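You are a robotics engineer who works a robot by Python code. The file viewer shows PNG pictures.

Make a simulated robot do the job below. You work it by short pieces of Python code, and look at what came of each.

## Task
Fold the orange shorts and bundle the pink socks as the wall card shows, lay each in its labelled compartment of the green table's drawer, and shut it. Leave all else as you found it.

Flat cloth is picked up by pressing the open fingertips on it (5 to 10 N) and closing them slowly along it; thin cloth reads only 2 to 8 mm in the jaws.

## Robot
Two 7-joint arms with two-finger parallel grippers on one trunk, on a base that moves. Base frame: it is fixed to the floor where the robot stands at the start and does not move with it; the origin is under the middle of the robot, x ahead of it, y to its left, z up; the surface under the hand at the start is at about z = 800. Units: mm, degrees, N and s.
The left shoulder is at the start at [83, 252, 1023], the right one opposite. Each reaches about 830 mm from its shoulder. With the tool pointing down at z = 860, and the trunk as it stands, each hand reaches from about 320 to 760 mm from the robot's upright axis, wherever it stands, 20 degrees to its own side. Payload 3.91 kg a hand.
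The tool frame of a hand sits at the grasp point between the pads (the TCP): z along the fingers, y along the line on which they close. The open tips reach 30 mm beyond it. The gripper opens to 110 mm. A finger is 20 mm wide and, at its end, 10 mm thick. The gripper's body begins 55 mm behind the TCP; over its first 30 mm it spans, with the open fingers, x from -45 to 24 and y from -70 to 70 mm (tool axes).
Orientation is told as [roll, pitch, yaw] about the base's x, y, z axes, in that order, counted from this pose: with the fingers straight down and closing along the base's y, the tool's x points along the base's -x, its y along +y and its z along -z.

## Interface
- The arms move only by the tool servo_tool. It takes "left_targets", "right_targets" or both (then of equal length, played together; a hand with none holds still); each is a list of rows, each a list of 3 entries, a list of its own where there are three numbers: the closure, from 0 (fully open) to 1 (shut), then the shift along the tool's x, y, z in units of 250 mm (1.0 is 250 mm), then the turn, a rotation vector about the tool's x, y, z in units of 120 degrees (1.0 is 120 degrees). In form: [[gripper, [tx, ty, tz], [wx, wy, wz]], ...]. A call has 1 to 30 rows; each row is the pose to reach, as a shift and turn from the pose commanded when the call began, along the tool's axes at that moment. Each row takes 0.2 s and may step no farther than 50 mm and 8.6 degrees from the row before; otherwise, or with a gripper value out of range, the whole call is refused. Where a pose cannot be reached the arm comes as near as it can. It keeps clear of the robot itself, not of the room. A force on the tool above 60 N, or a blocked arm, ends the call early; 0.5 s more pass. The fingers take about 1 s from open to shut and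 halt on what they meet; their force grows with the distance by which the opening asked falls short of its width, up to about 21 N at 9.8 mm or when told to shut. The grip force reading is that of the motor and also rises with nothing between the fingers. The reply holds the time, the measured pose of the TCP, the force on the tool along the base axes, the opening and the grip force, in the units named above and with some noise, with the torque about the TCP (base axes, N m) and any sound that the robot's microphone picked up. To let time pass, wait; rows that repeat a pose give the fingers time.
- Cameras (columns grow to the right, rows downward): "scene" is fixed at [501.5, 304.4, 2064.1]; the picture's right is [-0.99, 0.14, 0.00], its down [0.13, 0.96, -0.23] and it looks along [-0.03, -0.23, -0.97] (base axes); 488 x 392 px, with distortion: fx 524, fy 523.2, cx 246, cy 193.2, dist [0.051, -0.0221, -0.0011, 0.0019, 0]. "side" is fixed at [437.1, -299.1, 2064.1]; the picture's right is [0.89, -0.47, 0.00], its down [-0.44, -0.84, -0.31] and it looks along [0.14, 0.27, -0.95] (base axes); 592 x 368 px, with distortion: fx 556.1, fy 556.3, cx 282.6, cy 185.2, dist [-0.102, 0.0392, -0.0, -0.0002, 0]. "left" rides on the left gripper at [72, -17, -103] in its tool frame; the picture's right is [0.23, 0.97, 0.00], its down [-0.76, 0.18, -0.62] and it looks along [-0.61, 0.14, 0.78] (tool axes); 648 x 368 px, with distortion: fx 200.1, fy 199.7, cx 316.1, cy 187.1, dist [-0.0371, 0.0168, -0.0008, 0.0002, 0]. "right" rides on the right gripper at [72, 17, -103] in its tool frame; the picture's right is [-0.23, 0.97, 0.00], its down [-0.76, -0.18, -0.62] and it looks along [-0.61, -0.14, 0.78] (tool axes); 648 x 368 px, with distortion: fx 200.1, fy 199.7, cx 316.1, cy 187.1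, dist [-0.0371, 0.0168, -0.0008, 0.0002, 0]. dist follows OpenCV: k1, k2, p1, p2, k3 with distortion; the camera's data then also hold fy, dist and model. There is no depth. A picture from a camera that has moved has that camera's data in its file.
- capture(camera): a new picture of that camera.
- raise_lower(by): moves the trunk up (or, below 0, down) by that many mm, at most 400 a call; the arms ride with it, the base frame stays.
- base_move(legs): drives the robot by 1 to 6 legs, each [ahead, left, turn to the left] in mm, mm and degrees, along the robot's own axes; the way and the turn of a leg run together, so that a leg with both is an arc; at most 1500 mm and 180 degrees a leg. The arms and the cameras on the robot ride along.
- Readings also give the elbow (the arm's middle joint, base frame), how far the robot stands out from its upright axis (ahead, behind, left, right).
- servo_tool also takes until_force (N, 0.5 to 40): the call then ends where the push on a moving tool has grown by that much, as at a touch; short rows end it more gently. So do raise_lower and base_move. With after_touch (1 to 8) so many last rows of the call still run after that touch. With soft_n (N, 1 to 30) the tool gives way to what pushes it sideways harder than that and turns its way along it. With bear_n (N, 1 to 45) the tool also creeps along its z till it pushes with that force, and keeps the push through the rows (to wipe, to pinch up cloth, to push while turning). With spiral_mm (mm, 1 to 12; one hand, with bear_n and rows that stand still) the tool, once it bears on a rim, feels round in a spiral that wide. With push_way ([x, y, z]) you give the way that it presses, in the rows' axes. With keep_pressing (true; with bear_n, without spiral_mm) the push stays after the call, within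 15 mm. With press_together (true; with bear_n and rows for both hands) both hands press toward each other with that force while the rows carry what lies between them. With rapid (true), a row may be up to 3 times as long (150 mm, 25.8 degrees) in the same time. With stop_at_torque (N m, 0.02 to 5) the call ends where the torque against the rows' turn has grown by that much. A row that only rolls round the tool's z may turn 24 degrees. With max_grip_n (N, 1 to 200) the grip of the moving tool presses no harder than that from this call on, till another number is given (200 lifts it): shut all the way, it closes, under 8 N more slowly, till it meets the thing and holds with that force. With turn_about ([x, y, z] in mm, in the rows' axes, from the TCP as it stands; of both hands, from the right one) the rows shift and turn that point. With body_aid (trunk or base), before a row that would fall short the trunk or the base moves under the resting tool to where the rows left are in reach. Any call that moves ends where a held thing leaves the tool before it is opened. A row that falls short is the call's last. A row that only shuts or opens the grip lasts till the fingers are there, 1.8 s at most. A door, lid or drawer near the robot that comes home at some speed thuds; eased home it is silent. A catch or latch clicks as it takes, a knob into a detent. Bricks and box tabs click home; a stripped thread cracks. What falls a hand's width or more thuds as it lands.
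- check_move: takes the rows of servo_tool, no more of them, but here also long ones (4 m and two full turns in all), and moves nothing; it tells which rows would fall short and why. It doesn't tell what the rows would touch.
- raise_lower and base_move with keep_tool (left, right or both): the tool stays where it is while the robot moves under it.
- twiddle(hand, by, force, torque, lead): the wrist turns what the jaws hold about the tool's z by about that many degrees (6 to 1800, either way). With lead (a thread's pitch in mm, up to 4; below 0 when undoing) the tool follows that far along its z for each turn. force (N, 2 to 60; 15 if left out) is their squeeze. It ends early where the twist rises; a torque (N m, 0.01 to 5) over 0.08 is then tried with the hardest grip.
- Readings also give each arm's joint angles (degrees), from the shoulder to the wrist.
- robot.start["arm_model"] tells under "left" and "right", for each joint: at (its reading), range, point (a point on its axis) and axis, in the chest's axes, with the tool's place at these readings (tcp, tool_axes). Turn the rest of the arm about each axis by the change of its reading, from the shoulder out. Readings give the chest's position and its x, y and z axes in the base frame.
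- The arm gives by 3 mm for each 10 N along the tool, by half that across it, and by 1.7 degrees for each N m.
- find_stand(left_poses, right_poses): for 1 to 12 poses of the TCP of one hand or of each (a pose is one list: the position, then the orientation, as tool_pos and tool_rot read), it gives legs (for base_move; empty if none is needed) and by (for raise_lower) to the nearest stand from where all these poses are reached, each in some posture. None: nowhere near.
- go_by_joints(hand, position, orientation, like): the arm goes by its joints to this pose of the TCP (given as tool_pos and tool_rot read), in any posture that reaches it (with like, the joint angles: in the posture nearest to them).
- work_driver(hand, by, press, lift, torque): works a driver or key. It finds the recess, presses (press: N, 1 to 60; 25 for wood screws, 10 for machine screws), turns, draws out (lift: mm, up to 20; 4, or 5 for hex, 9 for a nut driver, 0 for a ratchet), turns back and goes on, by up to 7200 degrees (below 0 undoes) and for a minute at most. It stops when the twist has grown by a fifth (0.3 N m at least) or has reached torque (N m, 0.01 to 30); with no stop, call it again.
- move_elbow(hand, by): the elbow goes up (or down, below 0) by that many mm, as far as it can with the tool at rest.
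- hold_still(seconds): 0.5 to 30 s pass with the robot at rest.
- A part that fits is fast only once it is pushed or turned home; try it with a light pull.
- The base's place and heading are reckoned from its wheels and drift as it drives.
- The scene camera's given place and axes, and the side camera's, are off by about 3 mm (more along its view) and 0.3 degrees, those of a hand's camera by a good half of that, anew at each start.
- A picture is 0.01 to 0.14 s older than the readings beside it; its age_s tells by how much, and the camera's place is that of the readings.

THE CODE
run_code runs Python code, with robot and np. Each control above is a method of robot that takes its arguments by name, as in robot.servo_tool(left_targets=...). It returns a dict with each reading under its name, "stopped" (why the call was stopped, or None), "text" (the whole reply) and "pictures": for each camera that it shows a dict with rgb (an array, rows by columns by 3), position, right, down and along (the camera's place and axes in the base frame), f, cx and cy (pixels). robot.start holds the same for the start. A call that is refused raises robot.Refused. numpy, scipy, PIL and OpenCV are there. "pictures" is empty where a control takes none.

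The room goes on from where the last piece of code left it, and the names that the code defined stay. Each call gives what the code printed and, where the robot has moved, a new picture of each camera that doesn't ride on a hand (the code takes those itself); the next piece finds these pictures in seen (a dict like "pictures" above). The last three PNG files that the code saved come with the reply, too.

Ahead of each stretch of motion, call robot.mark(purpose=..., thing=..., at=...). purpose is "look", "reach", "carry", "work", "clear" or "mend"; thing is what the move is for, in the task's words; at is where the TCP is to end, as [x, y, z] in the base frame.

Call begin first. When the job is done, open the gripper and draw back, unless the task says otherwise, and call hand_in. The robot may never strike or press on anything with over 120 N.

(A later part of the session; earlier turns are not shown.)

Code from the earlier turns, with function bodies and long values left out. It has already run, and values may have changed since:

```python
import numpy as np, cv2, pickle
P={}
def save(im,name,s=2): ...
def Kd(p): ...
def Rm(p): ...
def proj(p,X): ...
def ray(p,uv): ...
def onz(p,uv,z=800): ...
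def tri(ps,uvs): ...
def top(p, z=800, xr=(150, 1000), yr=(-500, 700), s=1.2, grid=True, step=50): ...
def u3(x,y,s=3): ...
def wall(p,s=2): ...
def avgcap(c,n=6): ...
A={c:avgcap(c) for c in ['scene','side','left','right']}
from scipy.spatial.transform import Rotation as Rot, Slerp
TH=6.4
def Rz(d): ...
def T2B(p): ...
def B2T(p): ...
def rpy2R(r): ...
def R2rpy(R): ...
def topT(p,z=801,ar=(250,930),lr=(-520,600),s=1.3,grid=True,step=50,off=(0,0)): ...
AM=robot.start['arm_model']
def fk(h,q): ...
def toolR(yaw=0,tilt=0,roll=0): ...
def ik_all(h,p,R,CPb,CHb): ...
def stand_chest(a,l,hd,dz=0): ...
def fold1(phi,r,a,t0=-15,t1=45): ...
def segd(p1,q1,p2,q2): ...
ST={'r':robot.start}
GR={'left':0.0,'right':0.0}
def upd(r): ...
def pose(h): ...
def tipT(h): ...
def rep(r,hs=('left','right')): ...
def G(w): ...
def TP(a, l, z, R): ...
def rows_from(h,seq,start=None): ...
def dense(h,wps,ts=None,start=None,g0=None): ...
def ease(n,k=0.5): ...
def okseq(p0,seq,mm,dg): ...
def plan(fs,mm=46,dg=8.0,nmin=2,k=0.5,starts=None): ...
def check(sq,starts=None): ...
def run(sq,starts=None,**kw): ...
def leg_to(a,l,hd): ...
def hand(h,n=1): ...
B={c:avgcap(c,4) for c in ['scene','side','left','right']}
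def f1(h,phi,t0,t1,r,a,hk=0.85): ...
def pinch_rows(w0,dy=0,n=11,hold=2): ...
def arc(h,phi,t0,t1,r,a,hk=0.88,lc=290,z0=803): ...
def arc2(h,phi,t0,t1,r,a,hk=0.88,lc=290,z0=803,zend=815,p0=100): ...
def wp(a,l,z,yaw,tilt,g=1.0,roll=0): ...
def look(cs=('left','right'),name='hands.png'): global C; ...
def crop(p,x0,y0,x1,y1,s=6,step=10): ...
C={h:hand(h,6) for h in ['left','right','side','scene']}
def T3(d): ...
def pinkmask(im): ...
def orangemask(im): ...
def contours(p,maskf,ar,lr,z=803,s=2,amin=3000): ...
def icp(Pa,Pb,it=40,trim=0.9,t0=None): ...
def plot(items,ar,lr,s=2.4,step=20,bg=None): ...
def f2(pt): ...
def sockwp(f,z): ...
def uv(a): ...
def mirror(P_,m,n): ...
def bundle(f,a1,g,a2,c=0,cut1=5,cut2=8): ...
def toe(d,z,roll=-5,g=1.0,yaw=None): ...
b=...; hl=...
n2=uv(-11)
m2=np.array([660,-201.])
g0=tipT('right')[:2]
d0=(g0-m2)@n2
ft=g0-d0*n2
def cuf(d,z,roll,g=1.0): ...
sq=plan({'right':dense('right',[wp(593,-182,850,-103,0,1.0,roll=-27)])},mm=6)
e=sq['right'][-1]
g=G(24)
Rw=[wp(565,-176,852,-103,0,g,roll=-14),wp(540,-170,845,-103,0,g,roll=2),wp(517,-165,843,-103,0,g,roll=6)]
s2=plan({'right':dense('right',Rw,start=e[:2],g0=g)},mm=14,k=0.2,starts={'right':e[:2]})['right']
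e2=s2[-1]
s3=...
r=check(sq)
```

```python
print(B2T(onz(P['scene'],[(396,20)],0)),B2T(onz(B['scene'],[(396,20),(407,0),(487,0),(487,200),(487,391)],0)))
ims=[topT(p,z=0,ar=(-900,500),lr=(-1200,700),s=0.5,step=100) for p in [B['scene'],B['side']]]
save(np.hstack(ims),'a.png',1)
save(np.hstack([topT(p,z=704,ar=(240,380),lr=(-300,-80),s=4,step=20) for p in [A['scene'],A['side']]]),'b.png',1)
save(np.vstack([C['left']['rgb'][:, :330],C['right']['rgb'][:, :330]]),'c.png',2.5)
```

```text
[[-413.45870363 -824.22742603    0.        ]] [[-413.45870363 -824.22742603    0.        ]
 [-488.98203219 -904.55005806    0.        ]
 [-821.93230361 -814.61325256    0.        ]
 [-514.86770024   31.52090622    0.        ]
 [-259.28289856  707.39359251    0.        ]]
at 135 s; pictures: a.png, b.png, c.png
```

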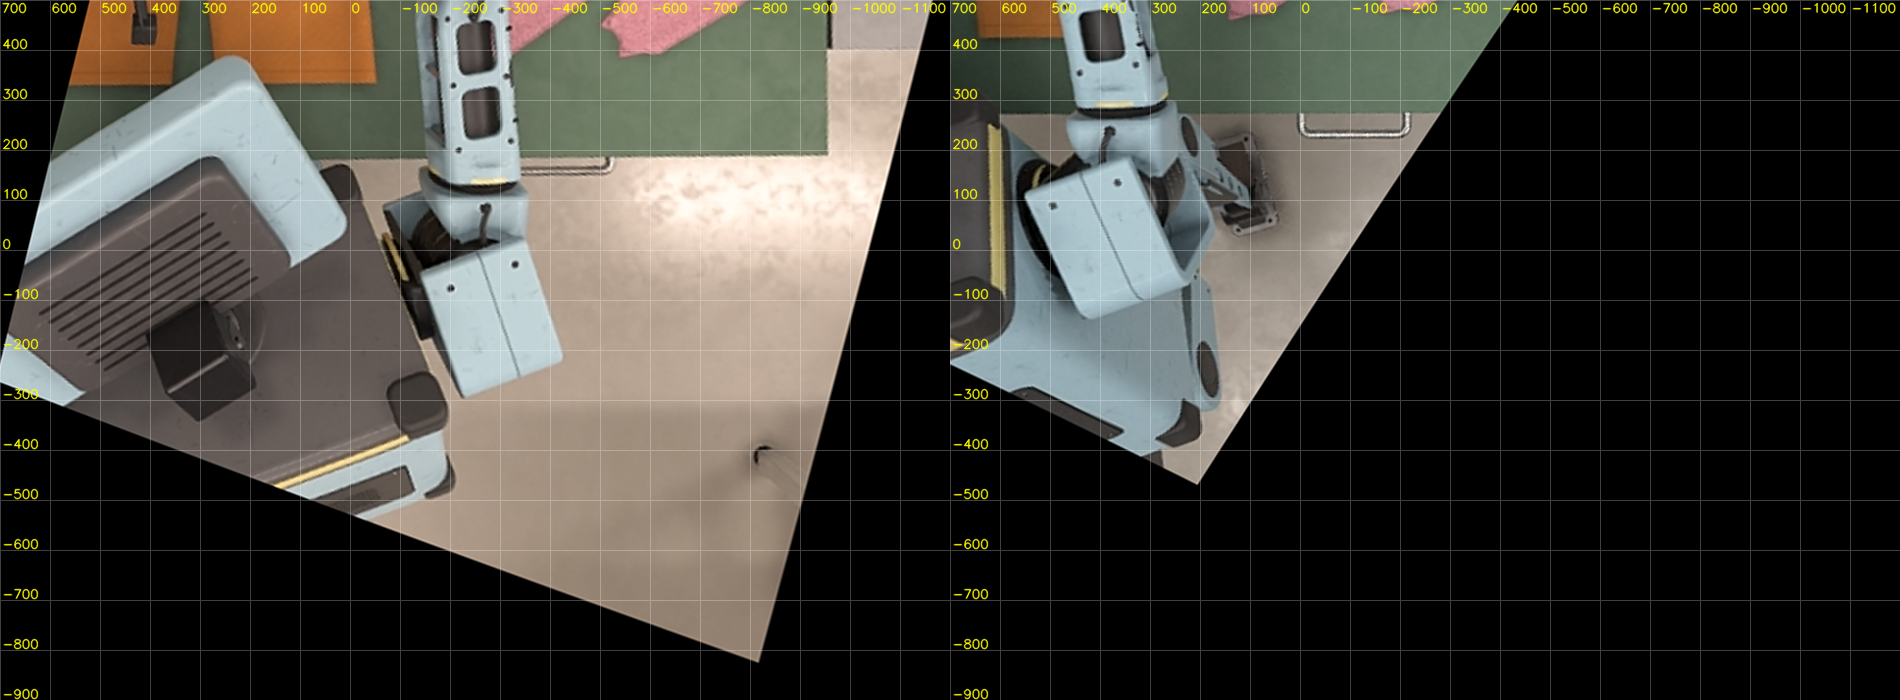

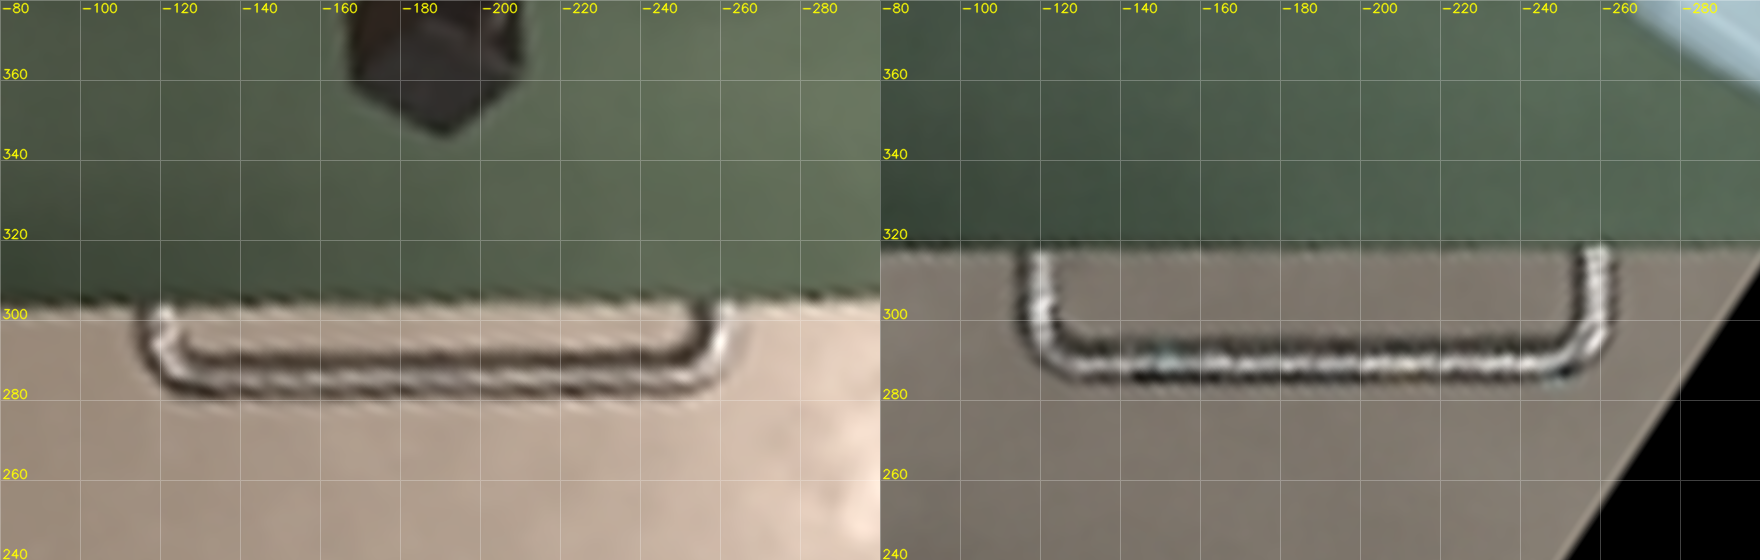

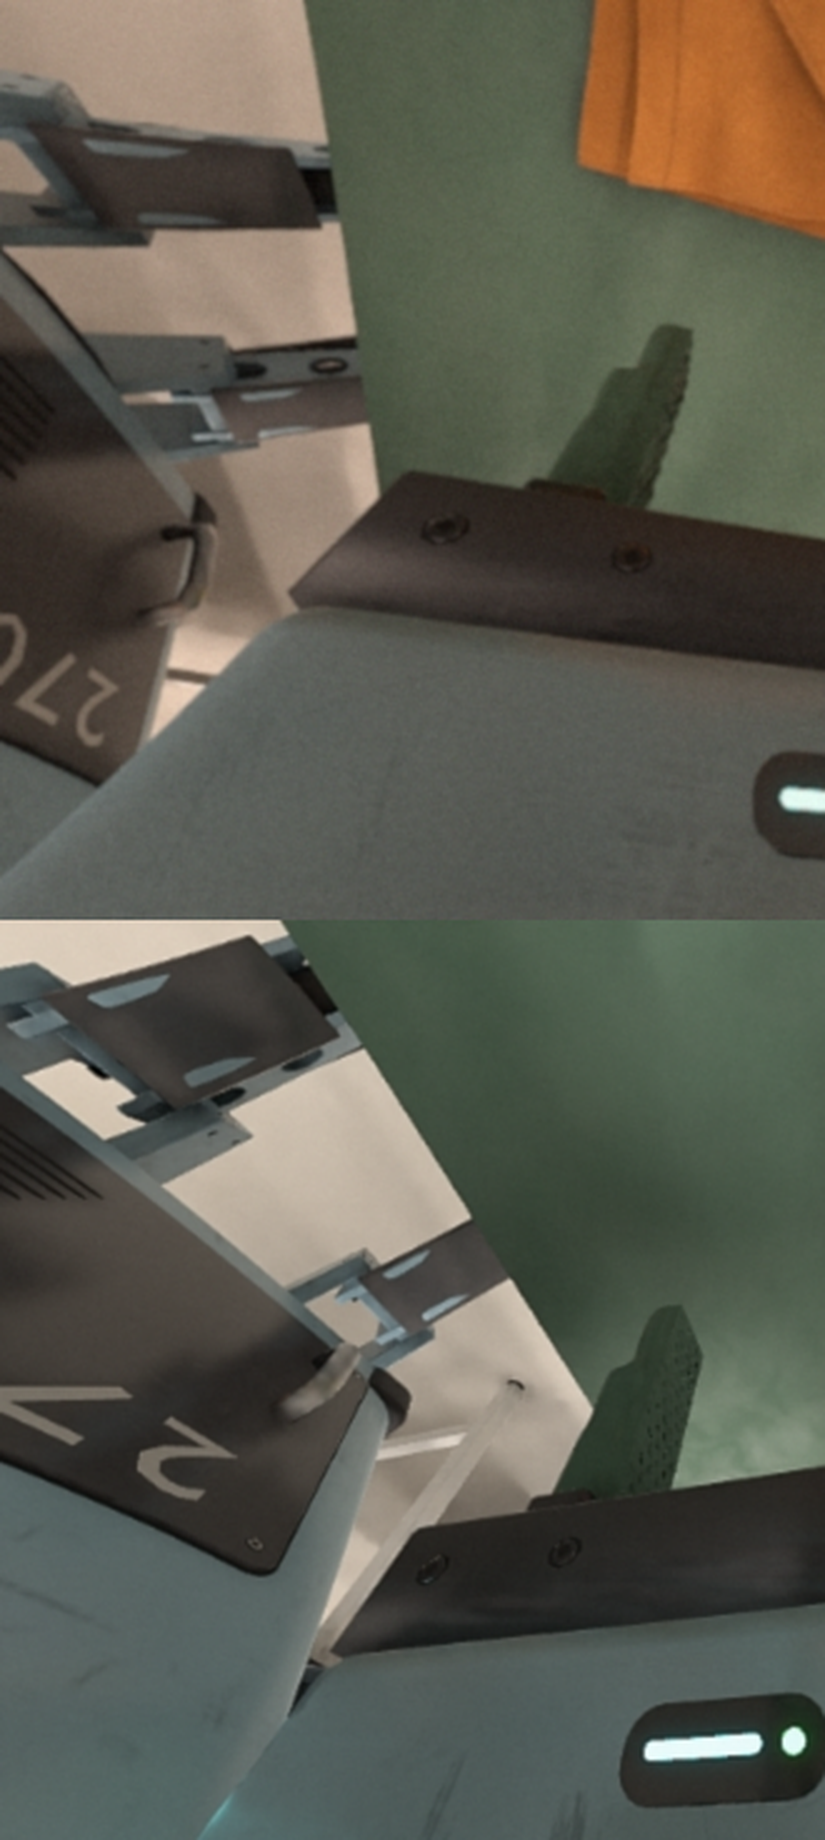

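```python
C={h:hand(h,6) for h in ['left','right','side','scene']}
def view(p,az,el,f=400,W=900,H=700):
    d=T2B([np.cos(np.radians(az))*np.cos(np.radians(el)),np.sin(np.radians(az))*np.cos(np.radians(el)),np.sin(np.radians(el))])
    rr=np.cross(d,[0,0,1]); rr/=np.linalg.norm(rr); dn=np.cross(d,rr)
    U,V=np.meshgrid((np.arange(W)-W/2)/f,(np.arange(H)-H/2)/f)
    X=p['position']+1000*(d+U[...,None]*rr+V[...,None]*dn)
    uv_=proj(p,X).astype(np.float32); im=cv2.remap(np.ascontiguousarray(p['rgb']),uv_[...,0],uv_[...,1],cv2.INTER_CUBIC)
    def pj(Xt):
        Y=T2B(Xt)-p['position']; z=Y@d; return (int(W/2+f*(Y@rr)/z),int(H/2+f*(Y@dn)/z)) if z>50 else None
    for a in range(-1400,400,200):
        for l in range(-1400,800,200):
            q=pj([a,l,0])
            if q and 0<=q[0]<W and 0<=q[1]<H: cv2.circle(im,q,2,(0,0,255),-1); cv2.putText(im,f'{a//100},{l//100}',(q[0]+2,q[1]),0,0.33,(0,0,255),1,cv2.LINE_AA)
    return im
save(np.hstack([view(C['right'],-150,-35),view(C['left'],-150,-35)]),'a.png',1)
save(np.hstack([view(A['right'],-130,-35),view(B['right'],-140,-35)]),'b.png',1)
```

```text
at 135 s; pictures: a.png, b.png
```

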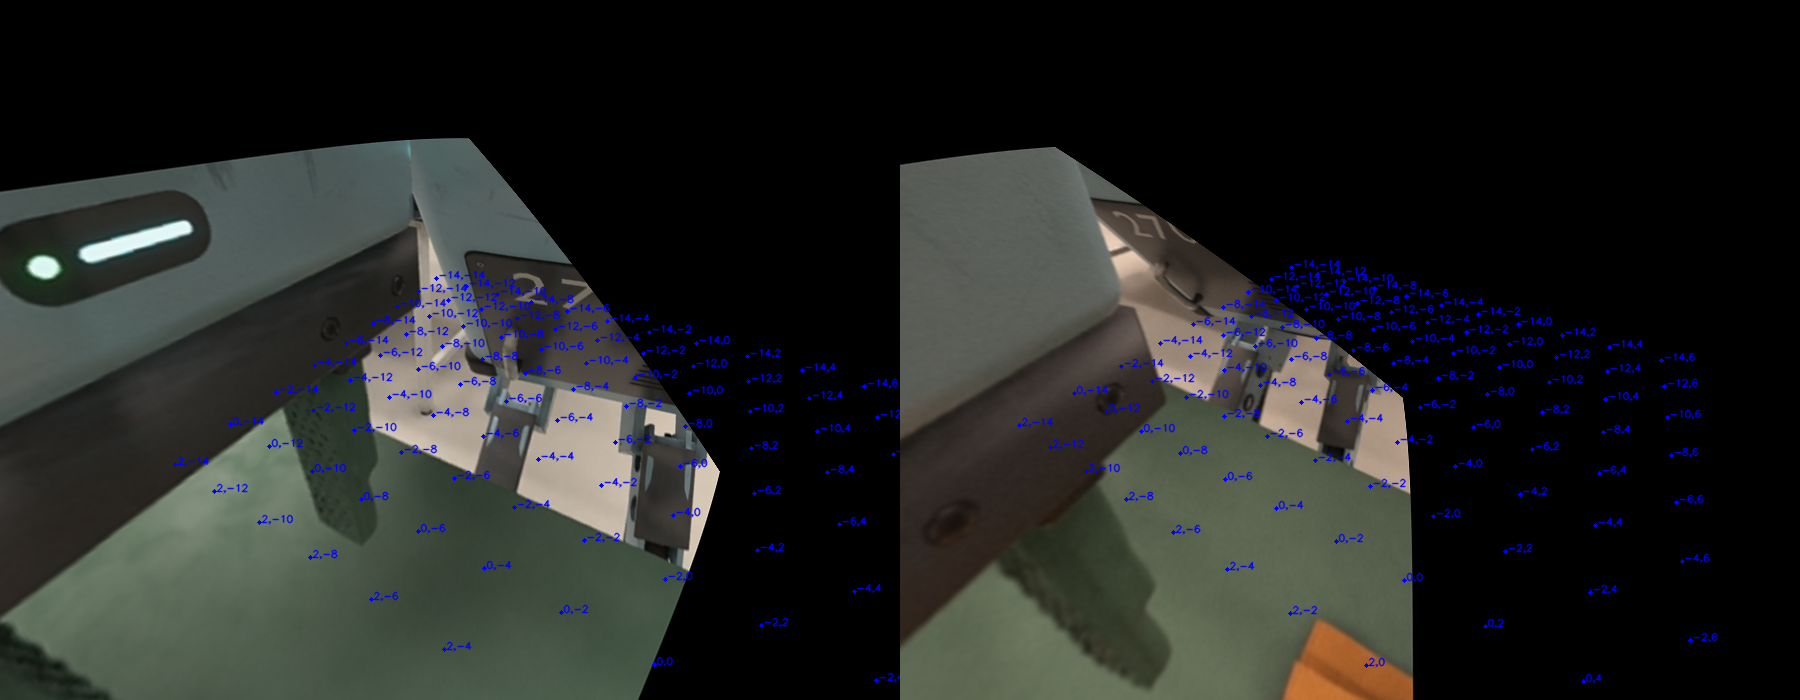

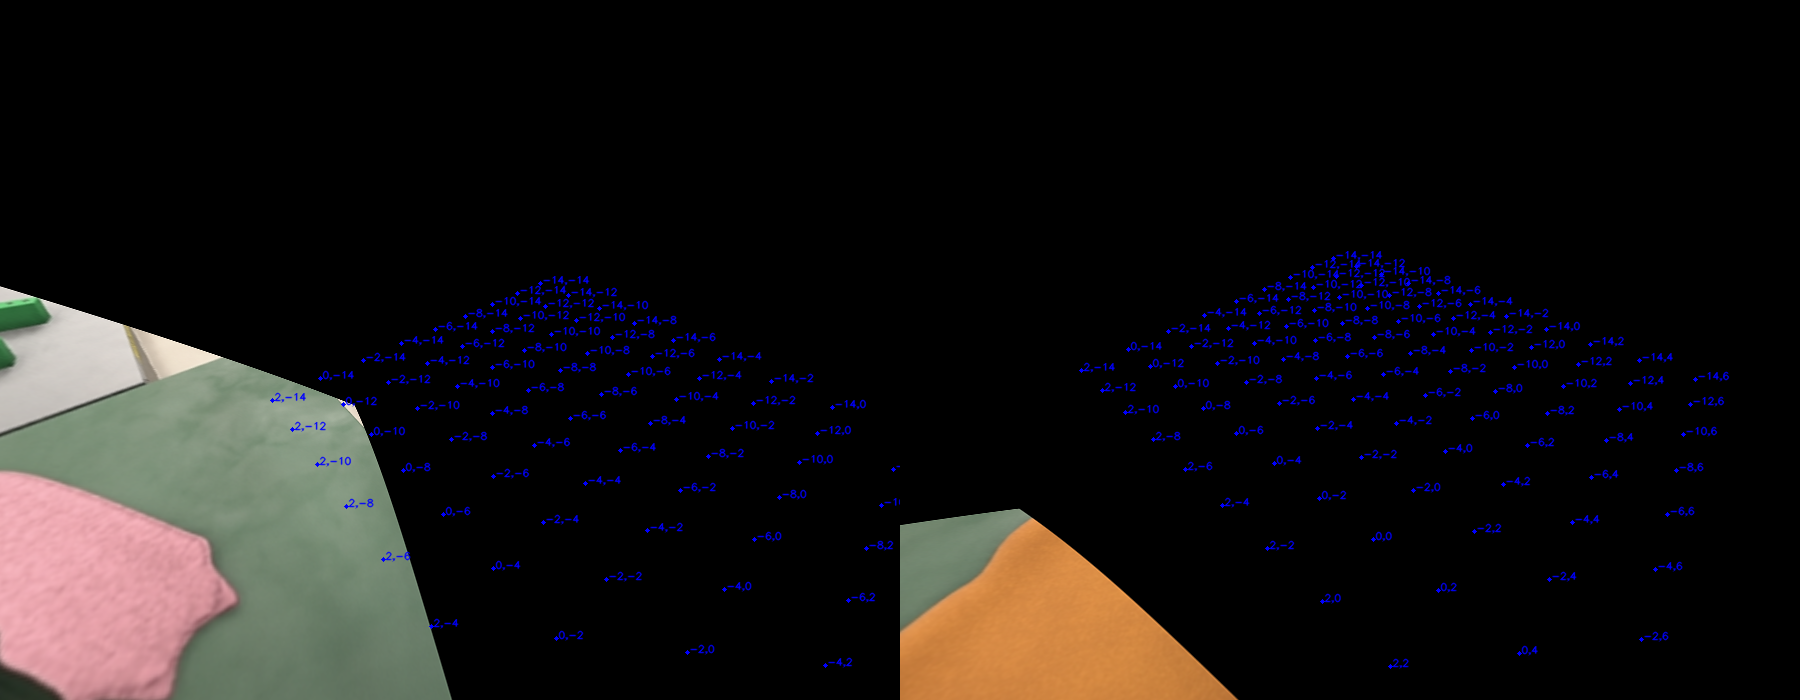

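```python
look()
save(C['scene']['rgb'],'scene.png',2)
save(C['side']['rgb'],'side.png',2)
```

```text
at 135 s; pictures: hands.png, scene.png, side.png
```

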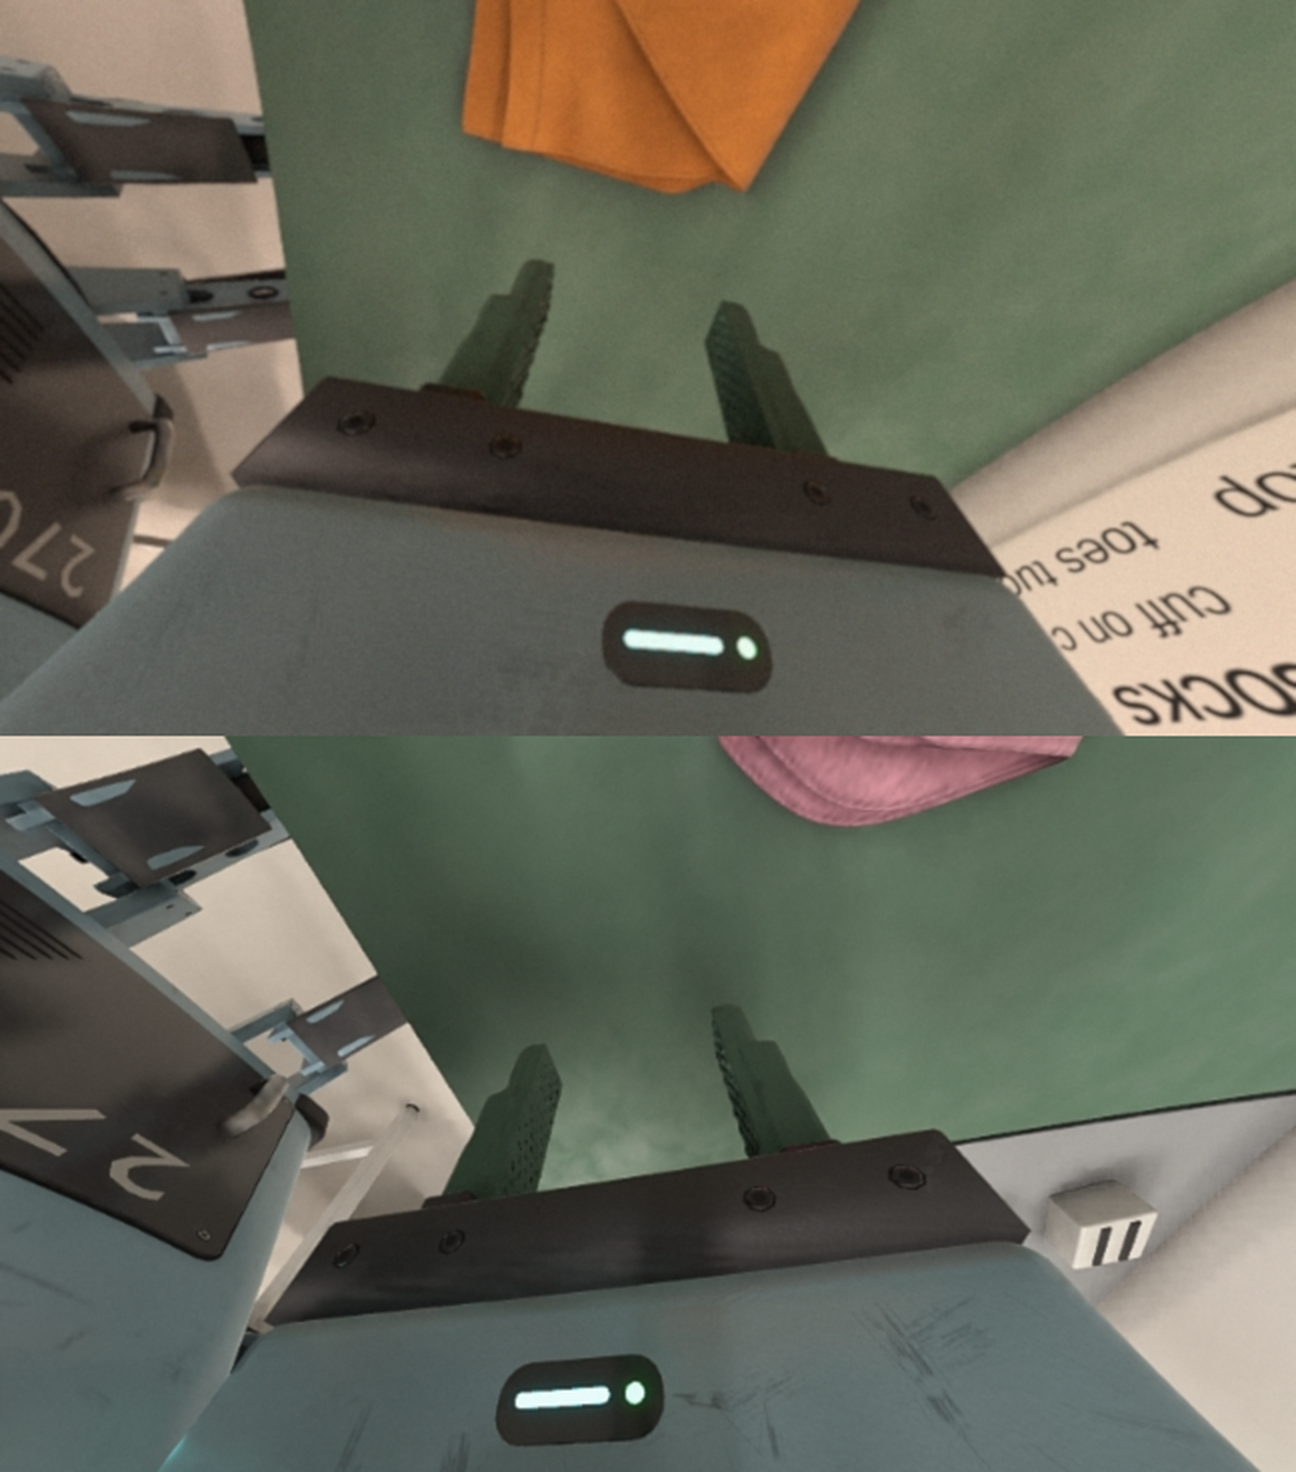

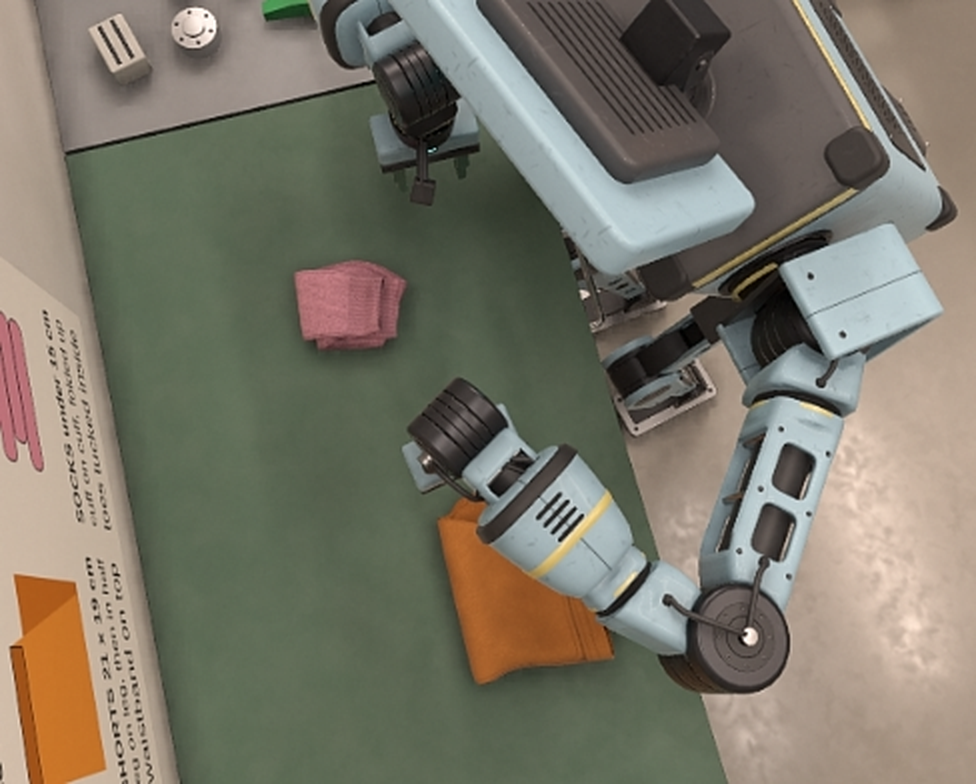

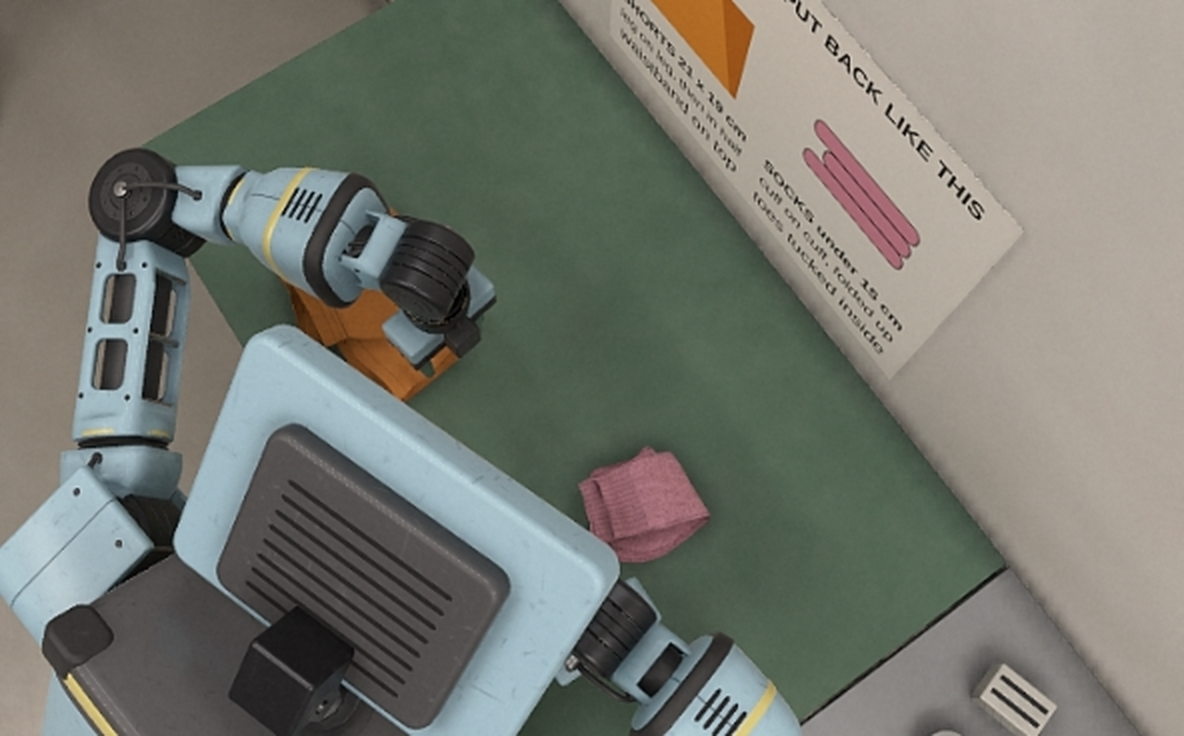

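```python
def base_now():
    x,y,h=ST['r']['robot x, y, heading']; return np.array([x,y,0.]),h
def emu(stand,p,R,dz=0):
    """pose p,R (base frame) as it would be relative to the robot if it stood at stand (a,l,hd), mapped to where it stands now"""
    b,h=base_now(); b2=T2B([stand[0],stand[1],0]); h2=TH+stand[2]
    M=Rz(h-h2); return b+M@(p-b2)-np.array([0,0,dz]),M@R
def emucheck(stand,d,dz=0,pr=True):
    kw={}
    for h,seq in d.items():
        kw[h+'_targets']=rows_from(h,[(*emu(stand,p,R,dz),g) for p,R,g in seq])
    r=robot.check_move(**kw)
    if pr: print(stand,r['text'][:330].replace('\n',' | '))
    return r
def hw(a,roll,g=0.6,l=-189,z=704,past=17,yaw=-90):
    R=toolR(yaw,0,roll); tip=np.array([a,l,z])+past*B2T(R[:,2]); return TP(*tip,R),R,g
for roll in (-60,-75):
  print('roll',roll)
  for st in [(-250,50,0),(-300,50,0),(-350,50,0),(-400,50,0),(-250,150,0),(-300,120,0),(-350,-50,0)]:
    seq=[hw(200,roll,z=780),hw(230,roll,z=725)]+[hw(a,roll) for a in np.arange(288,-60,-20)]
    emucheck(st,{'right':seq})
print(ST['r']['text'])
```

```text
roll -60
(-250, 50, 0) right hand would fall short: row 1, 2, 3, 4, 5, 6, 7, 8, 9, 10, 11, 12, 13, 14, 15, 16, 17, 18, 19, 20 (row 1: joint 4 at its end (1 is at the shoulder); short by 136.0 mm and 40.0 degrees; the last pose is in reach with the trunk moved by 50.0 mm; with body_aid the robot looks for a place from which the rows are in reach)
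(-300, 50, 0) right hand would fall short: row 1, 2, 3, 4, 5, 6, 7, 8, 9, 10, 11, 12, 13, 14, 15, 16, 17, 18, 19, 20 (row 1: joint 4 at its end (1 is at the shoulder); short by 115.0 mm and 31.0 degrees; the last pose is in reach with the trunk moved by 50.0 mm; with body_aid the robot looks for a place from which the rows are in reach)
(-350, 50, 0) right hand would fall short: row 1, 2, 3, 4, 5, 6, 7, 8, 9, 10, 11, 12, 13, 14, 15, 16, 17, 18, 19, 20 (row 1: joint 5 at its end (1 is at the shoulder); short by 25.0 mm and 6.0 degrees; the last pose is in reach with the trunk moved by 50.0 mm; with body_aid the robot looks for a place from which the rows are in reach)
(-400, 50, 0) right hand would fall short: row 1, 2, 3, 4, 5, 6, 7, 8, 9, 10, 11, 12, 13, 14, 15, 16, 17, 18, 19, 20 (row 1: joint 5 at its end (1 is at the shoulder); short by 18.0 mm and 4.0 degrees; the last pose is in reach with the trunk moved by 50.0 mm; with body_aid the robot looks for a place from which the rows are in reach)
(-250, 150, 0) right hand would fall short: row 1, 2, 3, 4, 5, 6, 7, 8, 9, 10, 11, 12, 13, 14, 15, 16, 17, 18, 19, 20 (row 1: joint 4 at its end (1 is at the shoulder); short by 198.0 mm and 44.0 degrees; the last pose is in reach with the trunk moved by 50.0 mm; with body_aid the robot looks for a place from which the rows are in reach)
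(-300, 120, 0) right hand would fall short: row 1, 2, 3, 4, 5, 6, 7, 8, 9, 10, 11, 12, 13, 14, 15, 16, 17, 18, 19, 20 (row 1: joint 4 at its end (1 is at the shoulder); short by 159.0 mm and 35.0 degrees; the last pose is in reach with the trunk moved by 50.0 mm; with body_aid the robot looks for a place from which the rows are in reach)
(-350, -50, 0) right hand would fall short: row 2, 3, 4, 5, 6, 7, 8, 9, 10, 11, 12, 13, 14, 15, 16, 17, 18, 19, 20 (row 2: joint 3, 5 at its end (1 is at the shoulder); short by 11.0 mm and 1.0 degrees; the last pose is in reach with the trunk moved by 50.0 mm; with body_aid the robot looks for a place from which the rows are in reach)
roll -75
(-250, 50, 0) right hand would fall short: row 1, 2, 3, 4, 5, 6, 7, 8, 9, 10, 11, 12, 13, 14, 15, 16, 17, 18, 19, 20 (row 1: joint 4 at its end (1 is at the shoulder); short by 152.0 mm and 55.0 degrees; another posture of the arm reaches the last pose; with body_aid the robot looks for a place from which the rows are in reach)
(-300, 50, 0) right hand would fall short: row 1, 2, 3, 4, 5, 6, 7, 8, 9, 10, 11, 12, 13, 14, 15, 16, 17, 18, 19, 20 (row 1: joint 4 at its end (1 is at the shoulder); short by 153.0 mm and 50.0 degrees; another posture of the arm reaches the last pose; with body_aid the robot looks for a place from which the rows are in reach)
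(-350, 50, 0) right hand would fall short: row 1, 2, 3, 4, 5, 6, 7, 8, 9, 10, 11, 12, 13, 14, 15, 16, 17, 18, 19, 20 (row 1: joint 5 at its end (1 is at the shoulder); short by 66.0 mm and 19.0 degrees; another posture of the arm reaches the last pose; with body_aid the robot looks for a place from which the rows are in reach)
(-400, 50, 0) right hand would fall short: row 1, 2, 3, 4, 5, 6, 7, 8, 9, 10, 11, 12, 13, 14, 15, 16, 17, 18, 19, 20 (row 1: joint 5 at its end (1 is at the shoulder); short by 71.0 mm and 18.0 degrees; another posture of the arm reaches the last pose; with body_aid the robot looks for a place from which the rows are in reach)
(-250, 150, 0) right hand would fall short: row 1, 2, 3, 4, 5, 6, 7, 8, 9, 10, 11, 12, 13, 14, 15, 16, 17, 18, 19, 20 (row 1: joint 4 at its end (1 is at the shoulder); short by 215.0 mm and 58.0 degrees; another posture of the arm reaches the last pose; with body_aid the robot looks for a place from which the rows are in reach)
(-300, 120, 0) right hand would fall short: row 1, 2, 3, 4, 5, 6, 7, 8, 9, 10, 11, 12, 13, 14, 15, 16, 17, 18, 19, 20 (row 1: joint 4 at its end (1 is at the shoulder); short by 193.0 mm and 53.0 degrees; another posture of the arm reaches the last pose; with body_aid the robot looks for a place from which the rows are in reach)
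(-350, -50, 0) right hand would fall short: row 1, 2, 3, 4, 5, 6, 7, 8, 9, 10, 11, 12, 13, 14, 15, 16, 17, 18, 19, 20 (row 1: joint 3, 5 at its end (1 is at the shoulder); short by 25.0 mm and 8.0 degrees; the last pose is in reach with the trunk moved by 100.0 mm; with body_aid the robot looks for a place from which the rows are in reach)
time_s: 135.3
left_tool_pos: [506.3, 113.6, 934.4]
left_tool_rot: [-0.2, 0.0, -73.8]
left_contact_force: [-0.4, 0.1, 0.0]
left_moment: [-0.01, -0.05, -0.01]
left_gripper_width: 60.2
left_grip_force: 0.0
left_joint angles: [135.1, 49.1, -84.5, 115.5, 102.4, -99.1, -22.7]
left_elbow: [294.0, 331.0, 1069.1]
right_tool_pos: [499.4, -237.4, 929.6]
right_tool_rot: [0.0, 0.5, -83.5]
right_contact_force: [0.2, 0.9, 0.0]
right_moment: [-0.11, 0.03, 0.0]
right_gripper_width: 60.0
right_grip_force: 0.0
right_joint angles: [137.3, 36.8, -82.8, 132.1, -72.5, 93.5, 16.6]
right_elbow: [594.3, -530.9, 1088.8]
right joints allow a turn about the tool's z of: [160.0, -190.0]
trunk travel left (down, up): [-282.0, 232.0]
robot x, y, heading: [126.4, -224.8, 16.6]
stands out: [520.0, 320.0, 550.0, 500.0]
chest position: [190.7, -205.1, 1033.7]
chest axes: [[0.7897, 0.2353, -0.5666], [-0.2856, 0.9584, 0.0], [0.543, 0.1618, 0.824]]
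at 135 s; pictures: scene, side
```

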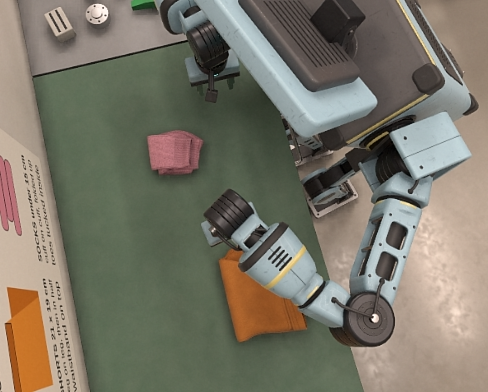

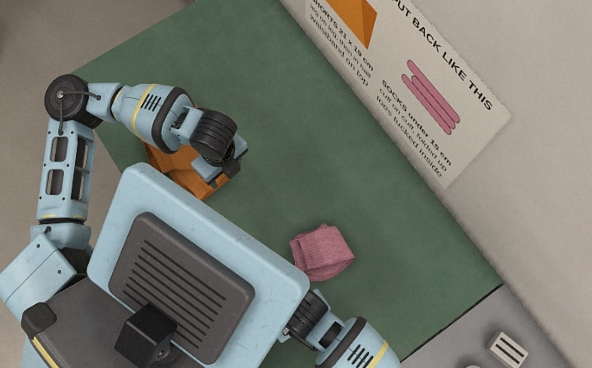

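```python
from scipy.optimize import least_squares
def fastfk(h,q): return fk(h,q)
RNG={h:np.array(AM[h]['range']) for h in ('left','right')}
def rv(a,t):
    K=np.array([[0,-a[2],a[1]],[a[2],0,-a[0]],[-a[1],a[0],0]]); return np.eye(3)+np.sin(t)*K+(1-np.cos(t))*K@K
MM={h:dict(P=np.array(AM[h]['point']),A=np.array(AM[h]['axis'])/np.linalg.norm(AM[h]['axis'],axis=1)[:,None],at=np.array(AM[h]['at']),tcp=np.array(AM[h]['tcp']),Rt=np.array(AM[h]['tool_axes']).T) for h in RNG}
def fk2(h,q):
    m=MM[h]; R=np.eye(3); t=np.zeros(3); pts=np.zeros((7,3)); axs=np.zeros((7,3)); dq=np.radians(q-m['at'])
    for i in range(7):
        p=m['P'][i]; a=m['A'][i]; pts[i]=R@p+t; axs[i]=R@a; Ri=rv(a,dq[i]); t=R@(p-Ri@p)+t; R=R@Ri
    return R@m['tcp']+t,R@m['Rt'],pts,axs
def ikstep(h,q,pc,Rc,it=25,null=0.15):
    q=np.array(q,float); lo,hi=RNG[h].T
    for k in range(it):
        p,R,pts,axs=fk2(h,q)
        e=np.r_[(pc-p)/300,Rot.from_matrix(Rc@R.T).as_rotvec()]
        J=np.vstack([np.cross(axs,p-pts).T/300,axs.T])
        Jp=J.T@np.linalg.inv(J@J.T+1e-4*np.eye(6))
        g=(np.exp(-(q-lo)/12)-np.exp(-(hi-q)/12))
        dq=Jp@e+(null*(np.eye(7)-Jp@J)@g if k<it-4 else 0)
        m=np.abs(dq).max(); 
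        if m>0.25: dq*=0.25/m
        q=np.clip(q+np.degrees(dq),lo,hi)
    p,R,pts,axs=fk2(h,q)
    return q,np.linalg.norm(pc-p),np.degrees(Rot.from_matrix(Rc@R.T).magnitude()),pts
def hw(a,roll,g=0.6,l=-189,z=704,past=17,yaw=-90,beta=0):
    R=toolR(yaw,0,roll)@Rot.from_euler('y',beta,degrees=True).as_matrix(); tip=np.array([a,l,z])+past*B2T(R[:,2]); return TP(*tip,R),R,g
rs=np.random.RandomState(0)
def sols(h,st,w,dz=0,n=14):
    c,Rc=stand_chest(*st,dz); pc=Rc.T@(w[0]-c); RR=Rc.T@w[1]; out=[]
    for i in range(n):
        lo,hi=RNG[h].T; q0=lo+(hi-lo)*(0.15+0.7*rs.rand(7))
        q,ep,er,pts=ikstep(h,q0,pc,RR,60)
        if ep<2 and er<1 and not any(np.abs(q-o[0]).max()<25 for o in out): out.append((q,B2T(c+Rc@pts[3]),min((q-lo).min(),(hi-q).min())))
    return out
for st in [(-350,-50,0),(-400,50,0)]:
  for a in (288,0):
    for roll in (-50,-70):
        print(st,a,roll)
        for q,el,m in sols('right',st,hw(a,roll)): print('    ',np.round(q),np.round(el),round(m))
```

```text
(-350, -50, 0) 288 -50
     [ 112.   31. -106.  100. -160.   64.    6.] [  21. -454.  948.] 4
     [ 72.  24. -52. 100.   4. -73. 145.] [ -65. -421.  784.] 27
     [ 50. -12.  -9. 100. 164.  68. -83.] [-151. -230.  719.] 0
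     [ 55.   4. -24. 100.  -9. -72. 116.] [-125. -316.  721.] 27
     [ 128.   24. -129.  100.   25.  -58. -156.] [  46. -418. 1022.] 16
(-350, -50, 0) 288 -70
     [ 48.   7. -27. 100. 154.  48. -51.] [-168. -332.  705.] 10
     [ 44.  -1. -20. 100. -25. -44. 118.] [-184. -292.  700.] 22
(-350, -50, 0) 0 -50
(-350, -50, 0) 0 -70
     [ 40.  39. -78. 138. 124.  87. -12.] [-237. -493.  748.] 6
     [  80.   35. -118.  138.  -42. -113. -169.] [ -73. -472.  809.] 2
     [  4.  20. -41. 138. 120.  53. -34.] [-412. -401.  737.] 6
     [-16. -14. -20. 138. -31. -21.  97.] [-498. -214.  797.] 6
(-400, 50, 0) 288 -50
     [  79.   37.  -56.   92. -163.   59.  -36.] [-108. -383.  834.] 1
     [ 131.   32. -134.   92.   23.  -41. -160.] [ -25. -365. 1033.] 12
     [ 85.  39. -65.  92.  19. -57. 150.] [ -98. -393.  857.] 22
     [ 58.   4.  -7.  92.   1. -65.  98.] [-156. -225.  731.] 27
(-400, 50, 0) 288 -70
     [ 51.   9. -13.  93.  -8. -39. 111.] [-199. -253.  714.] 32
     [ 112.   39. -117.   93.  -12.  -55. -152.] [ -52. -393.  951.] 20
     [ 59.  27. -36.  93. -13. -43. 143.] [-170. -343.  757.] 29
(-400, 50, 0) 0 -50
(-400, 50, 0) 0 -70
     [  -3.  -20.    6.  139. -160.   35. -124.] [-484.  -95.  754.] 3
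     [  85.   59. -116.  139.  -41.  -90. -162.] [-174. -475.  888.] 5
     [ -3.  -3.  -2. 139.  -3. -32.  89.] [-498. -189.  741.] 5
     [  6.  35. -24. 139. 140.  49. -30.] [-429. -385.  764.] 5
     [ -2.  11.  -9. 139. -20. -35. 115.] [-489. -262.  741.] 5
at 135 s; pictures: none, as the robot has not moved
```

```python
def qnow(h): return np.array(ST['r'][h+'_joint angles'],float)
def track(h,st,wps,dz=0,q0=None,pr=False):
    c,Rc=stand_chest(*st,dz); q=qnow(h) if q0 is None else q0
    p,R,_,_=fk2(h,q); worst=0; mm=99; lo,hi=RNG[h].T; out=[]
    for w in wps:
        pc=Rc.T@(w[0]-c); RR=Rc.T@w[1]
        n=int(max(np.linalg.norm(pc-p)/50,np.degrees(Rot.from_matrix(R.T@RR).magnitude())/12))+1
        sl=Slerp([0,1],Rot.from_matrix(np.array([R,RR])))
        for i in range(1,n+1):
            q,ep,er,pts=ikstep(h,q,p+(pc-p)*i/n,sl(i/n).as_matrix(),8,0.1)
            worst=max(worst,ep+3*er); mm=min(mm,(q-lo).min(),(hi-q).min())
        p,R=pc,RR; out.append(q)
        if pr: print(np.round(q),'el',np.round(B2T(c+Rc@pts[3])),'wr',np.round(B2T(c+Rc@pts[5])),round(ep,1),round(er,1))
    return worst,mm,out
import time; t0=time.time()
res=[]
for h,ls in (('right',(-100,0,100)),('left',(-300,-400))):
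  for a0 in (-300,-380):
    for l0 in ls:
      for dz in (0,150):
        for roll in (-45,-60):
          for beta in ((0,25) if h=='right' else (0,-25)):
            w_,m_,_=track(h,(a0,l0,0),[hw(288,roll,beta=beta),hw(0,roll,beta=beta)],dz)
            res.append((round(w_,1),round(m_),h,a0,l0,dz,roll,beta))
print(time.time()-t0, B2T(hw(288,-45,beta=25)[1][:,2]))
for r_ in sorted(res,key=lambda r:(r[0]>3,-r[1],r[0]))[:40]: print(r_)
```

```text
2.341214895248413 [ 0.64085638  0.42261826 -0.64085638]
(np.float64(0.0), 25, 'left', -380, -300, 150, -60, -25)
(np.float64(0.0), 25, 'left', -380, -400, 150, -60, -25)
(np.float64(0.0), 24, 'left', -380, -300, 150, -45, -25)
(np.float64(0.0), 24, 'left', -380, -400, 150, -45, -25)
(np.float64(0.0), 23, 'left', -380, -300, 150, -60, 0)
(np.float64(0.0), 23, 'left', -380, -400, 150, -60, 0)
(np.float64(0.0), 22, 'left', -380, -300, 150, -45, 0)
(np.float64(0.0), 22, 'left', -380, -400, 150, -45, 0)
(np.float64(0.0), 21, 'left', -300, -300, 150, -60, -25)
(np.float64(0.0), 20, 'left', -300, -300, 150, -45, -25)
(np.float64(0.0), 20, 'left', -300, -400, 150, -45, -25)
(np.float64(0.0), 20, 'left', -300, -400, 150, -60, 0)
(np.float64(0.0), 20, 'left', -300, -400, 150, -60, -25)
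(np.float64(0.0), 17, 'left', -300, -300, 150, -45, 0)
(np.float64(0.0), 16, 'left', -300, -400, 150, -45, 0)
(np.float64(0.0), 14, 'left', -300, -300, 150, -60, 0)
(np.float64(0.0), 6, 'right', -380, 100, 150, -45, 25)
(np.float64(0.0), 5, 'left', -380, -300, 0, -60, 0)
(np.float64(0.0), 4, 'right', -380, -100, 0, -45, 0)
(np.float64(0.0), 3, 'right', -300, 100, 150, -45, 25)
(np.float64(0.0), 3, 'left', -380, -300, 0, -45, 0)
(np.float64(0.0), 3, 'left', -380, -300, 0, -60, -25)
(np.float64(0.0), 3, 'left', -380, -400, 0, -60, -25)
(np.float64(0.0), 0, 'right', -380, 100, 0, -60, 25)
(np.float64(0.0), 0, 'right', -380, 100, 150, -60, 25)
(np.float64(0.0), 0, 'left', -380, -300, 0, -45, -25)
(np.float64(0.0), 0, 'left', -380, -400, 0, -45, -25)
(np.float64(6.3), 0, 'right', -300, 100, 0, -60, 25)
(np.float64(6.7), 0, 'left', -380, -400, 0, -60, 0)
(np.float64(7.4), 0, 'right', -380, 0, 150, -45, 25)
(np.float64(8.9), 0, 'right', -300, -100, 0, -45, 0)
(np.float64(9.1), 0, 'right', -300, 0, 150, -45, 25)
(np.float64(14.1), 0, 'right', -380, 0, 0, -60, 25)
(np.float64(17.3), 0, 'right', -380, -100, 0, -60, 0)
(np.float64(18.4), 0, 'right', -380, 0, 150, -60, 25)
(np.float64(19.6), 0, 'left', -300, -300, 0, -60, 0)
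(np.float64(19.7), 0, 'right', -380, -100, 150, -45, 0)
(np.float64(20.1), 0, 'right', -300, -100, 150, -45, 0)
(np.float64(30.3), 0, 'right', -300, 100, 150, -60, 25)
(np.float64(31.3), 0, 'left', -300, -300, 0, -45, 0)
at 135 s; pictures: none, as the robot has not moved
```

```python
def unemu(stand,p,R):
    b,h=base_now(); b2=T2B([stand[0],stand[1],0]); h2=TH+stand[2]
    M=Rz(h2-h); return b2+M@(p-b),M@R
import re
def short_rows(r):
    t=r['text']; m=re.search(r'fall short: row ([0-9, ]+)\((.*?)[;)]',t)
    return t[:200] if m is None else (m.group(1),t[m.start(2):m.start(2)+110])
for st in [(-340,-300,0),(-340,-380,0),(-340,-300,-10),(-380,-300,0),(-400,-300,0),(-400,-220,0)]:
  for roll,beta in ((-50,0),(-60,0),(-60,-20)):
    s0=unemu(st,*pose('left'))
    f_=dense('left',[hw(215,roll,z=750,beta=beta),hw(288,roll,beta=beta)],start=s0)
    seq=[f_(u) for u in np.linspace(0.1,1,10)]+[hw(288-20*i,roll,beta=beta) for i in range(1,19)]
    print(st,roll,beta,short_rows(emucheck(st,{'left':seq},pr=False)))
```

```text
(-340, -300, 0) -50 0 ('25, 26, 27, 28 ', 'row 25: joint 4, 6 at its end (1 is at the shoulder); short by 11.0 mm and 0.0 degrees; the last pose is in re')
(-340, -300, 0) -60 0 every row is in reach
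(-340, -300, 0) -60 -20 ('25, 26, 27, 28 ', 'row 25: joint 4 at its end (1 is at the shoulder); short by 21.0 mm and 0.0 degrees; the last pose is in reach')
(-340, -380, 0) -50 0 ('22, 23, 24, 25, 26, 27, 28 ', 'row 22: joint 4 at its end (1 is at the shoulder); short by 15.0 mm and 0.0 degrees; the last pose is in reach')
(-340, -380, 0) -60 0 ('23, 24, 25, 26, 27, 28 ', 'row 23: joint 4 at its end (1 is at the shoulder); short by 11.0 mm and 0.0 degrees; the last pose is in reach')
(-340, -380, 0) -60 -20 ('23, 24, 25, 26, 27, 28 ', 'row 23: joint 4 at its end (1 is at the shoulder); short by 6.0 mm and 0.0 degrees; the last pose is in reach ')
(-340, -300, -10) -50 0 ('22, 23, 24, 25, 26, 27, 28 ', 'row 22: joint 4 at its end (1 is at the shoulder); short by 17.0 mm and 0.0 degrees; the last pose is in reach')
(-340, -300, -10) -60 0 ('24, 25, 26, 27, 28 ', 'row 24: joint 4, 6 at its end (1 is at the shoulder); short by 9.0 mm and 0.0 degrees; the last pose is in rea')
(-340, -300, -10) -60 -20 ('22, 23, 24, 25, 26, 27, 28 ', 'row 22: joint 4 at its end (1 is at the shoulder); short by 17.0 mm and 0.0 degrees; the last pose is in reach')
(-380, -300, 0) -50 0 ('27, 28 ', 'row 27: joint 4, 6 at its end (1 is at the shoulder); short by 11.0 mm and 0.0 degrees; the last pose is in re')
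(-380, -300, 0) -60 0 every row is in reach
(-380, -300, 0) -60 -20 ('27, 28 ', 'row 27: joint 4 at its end (1 is at the shoulder); short by 21.0 mm and 0.0 degrees; the last pose is in reach')
(-400, -300, 0) -50 0 ('28 ', 'row 28: joint 4, 6 at its end (1 is at the shoulder); short by 11.0 mm and 0.0 degrees; the last pose is in re')
(-400, -300, 0) -60 0 every row is in reach
(-400, -300, 0) -60 -20 ('28 ', 'row 28: joint 4 at its end (1 is at the shoulder); short by 21.0 mm and 0.0 degrees; the last pose is in reach')
(-400, -220, 0) -50 0 every row is in reach
(-400, -220, 0) -60 0 every row is in reach
(-400, -220, 0) -60 -20 every row is in reach
at 135 s; pictures: scene, side
```

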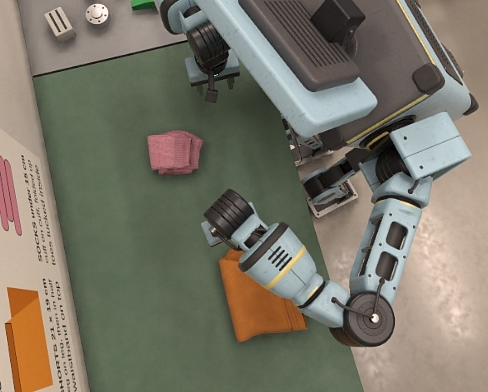

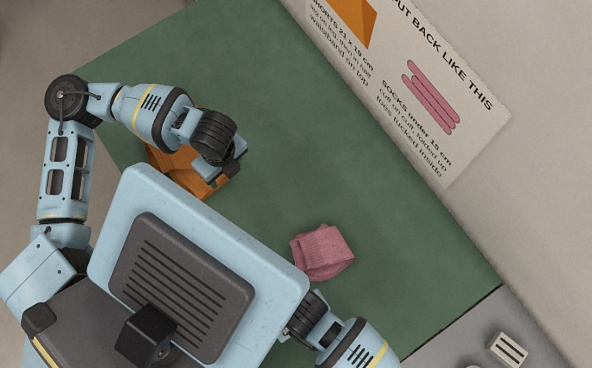

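```python
ok=None
for st in [(-340,-260,0),(-340,-285,0)]:
    s0=unemu(st,*pose('left'))
    f_=dense('left',[hw(215,-60,z=750),hw(288,-60)],start=s0)
    seq=[f_(u) for u in np.linspace(0.1,1,10)]+[hw(288-20*i,-60) for i in range(1,18)]
    t=short_rows(emucheck(st,{'left':seq},pr=False)); print(st,t)
    if ok is None and 'every' in t: ok=st
if ok:
    robot.mark(purpose='reach',thing="green table's drawer handle",at=[float(v) for v in hw(288,-60)[0]])
    r=robot.base_move(legs=[leg_to(*ok)]); rep(r); print(r['stands out'])
    look()
    save(topT(C['side'],704,(100,450),(-500,150),2.0),'t.png',1)
```

```text
(-340, -260, 0) every row is in reach
(-340, -285, 0) every row is in reach
t 138.2 stopped None base [-314.5, -298.8, 6.6]
  left tipT [116.3 -43.8 904.7] rot [-0.2, 0.0, -83.9] F [-0.2, -0.5, -0.4] w 60.2 gf 0.0 q [135.1, 49.1, -84.5, 115.5, 102.4, -99.2, -22.7] el [ -25.  224. 1070.]
  right tipT [  10.7 -378.3  899.3] rot [-0.1, 0.3, -93.6] F [-0.1, 0.2, 0.1] w 60.0 gf 0.0 q [137.3, 36.7, -82.9, 131.9, -72.4, 93.6, 16.6] el [  19. -686. 1089.]
[520.0, 320.0, 550.0, 490.0]
at 138 s; pictures: scene, side, hands.png, t.png
```

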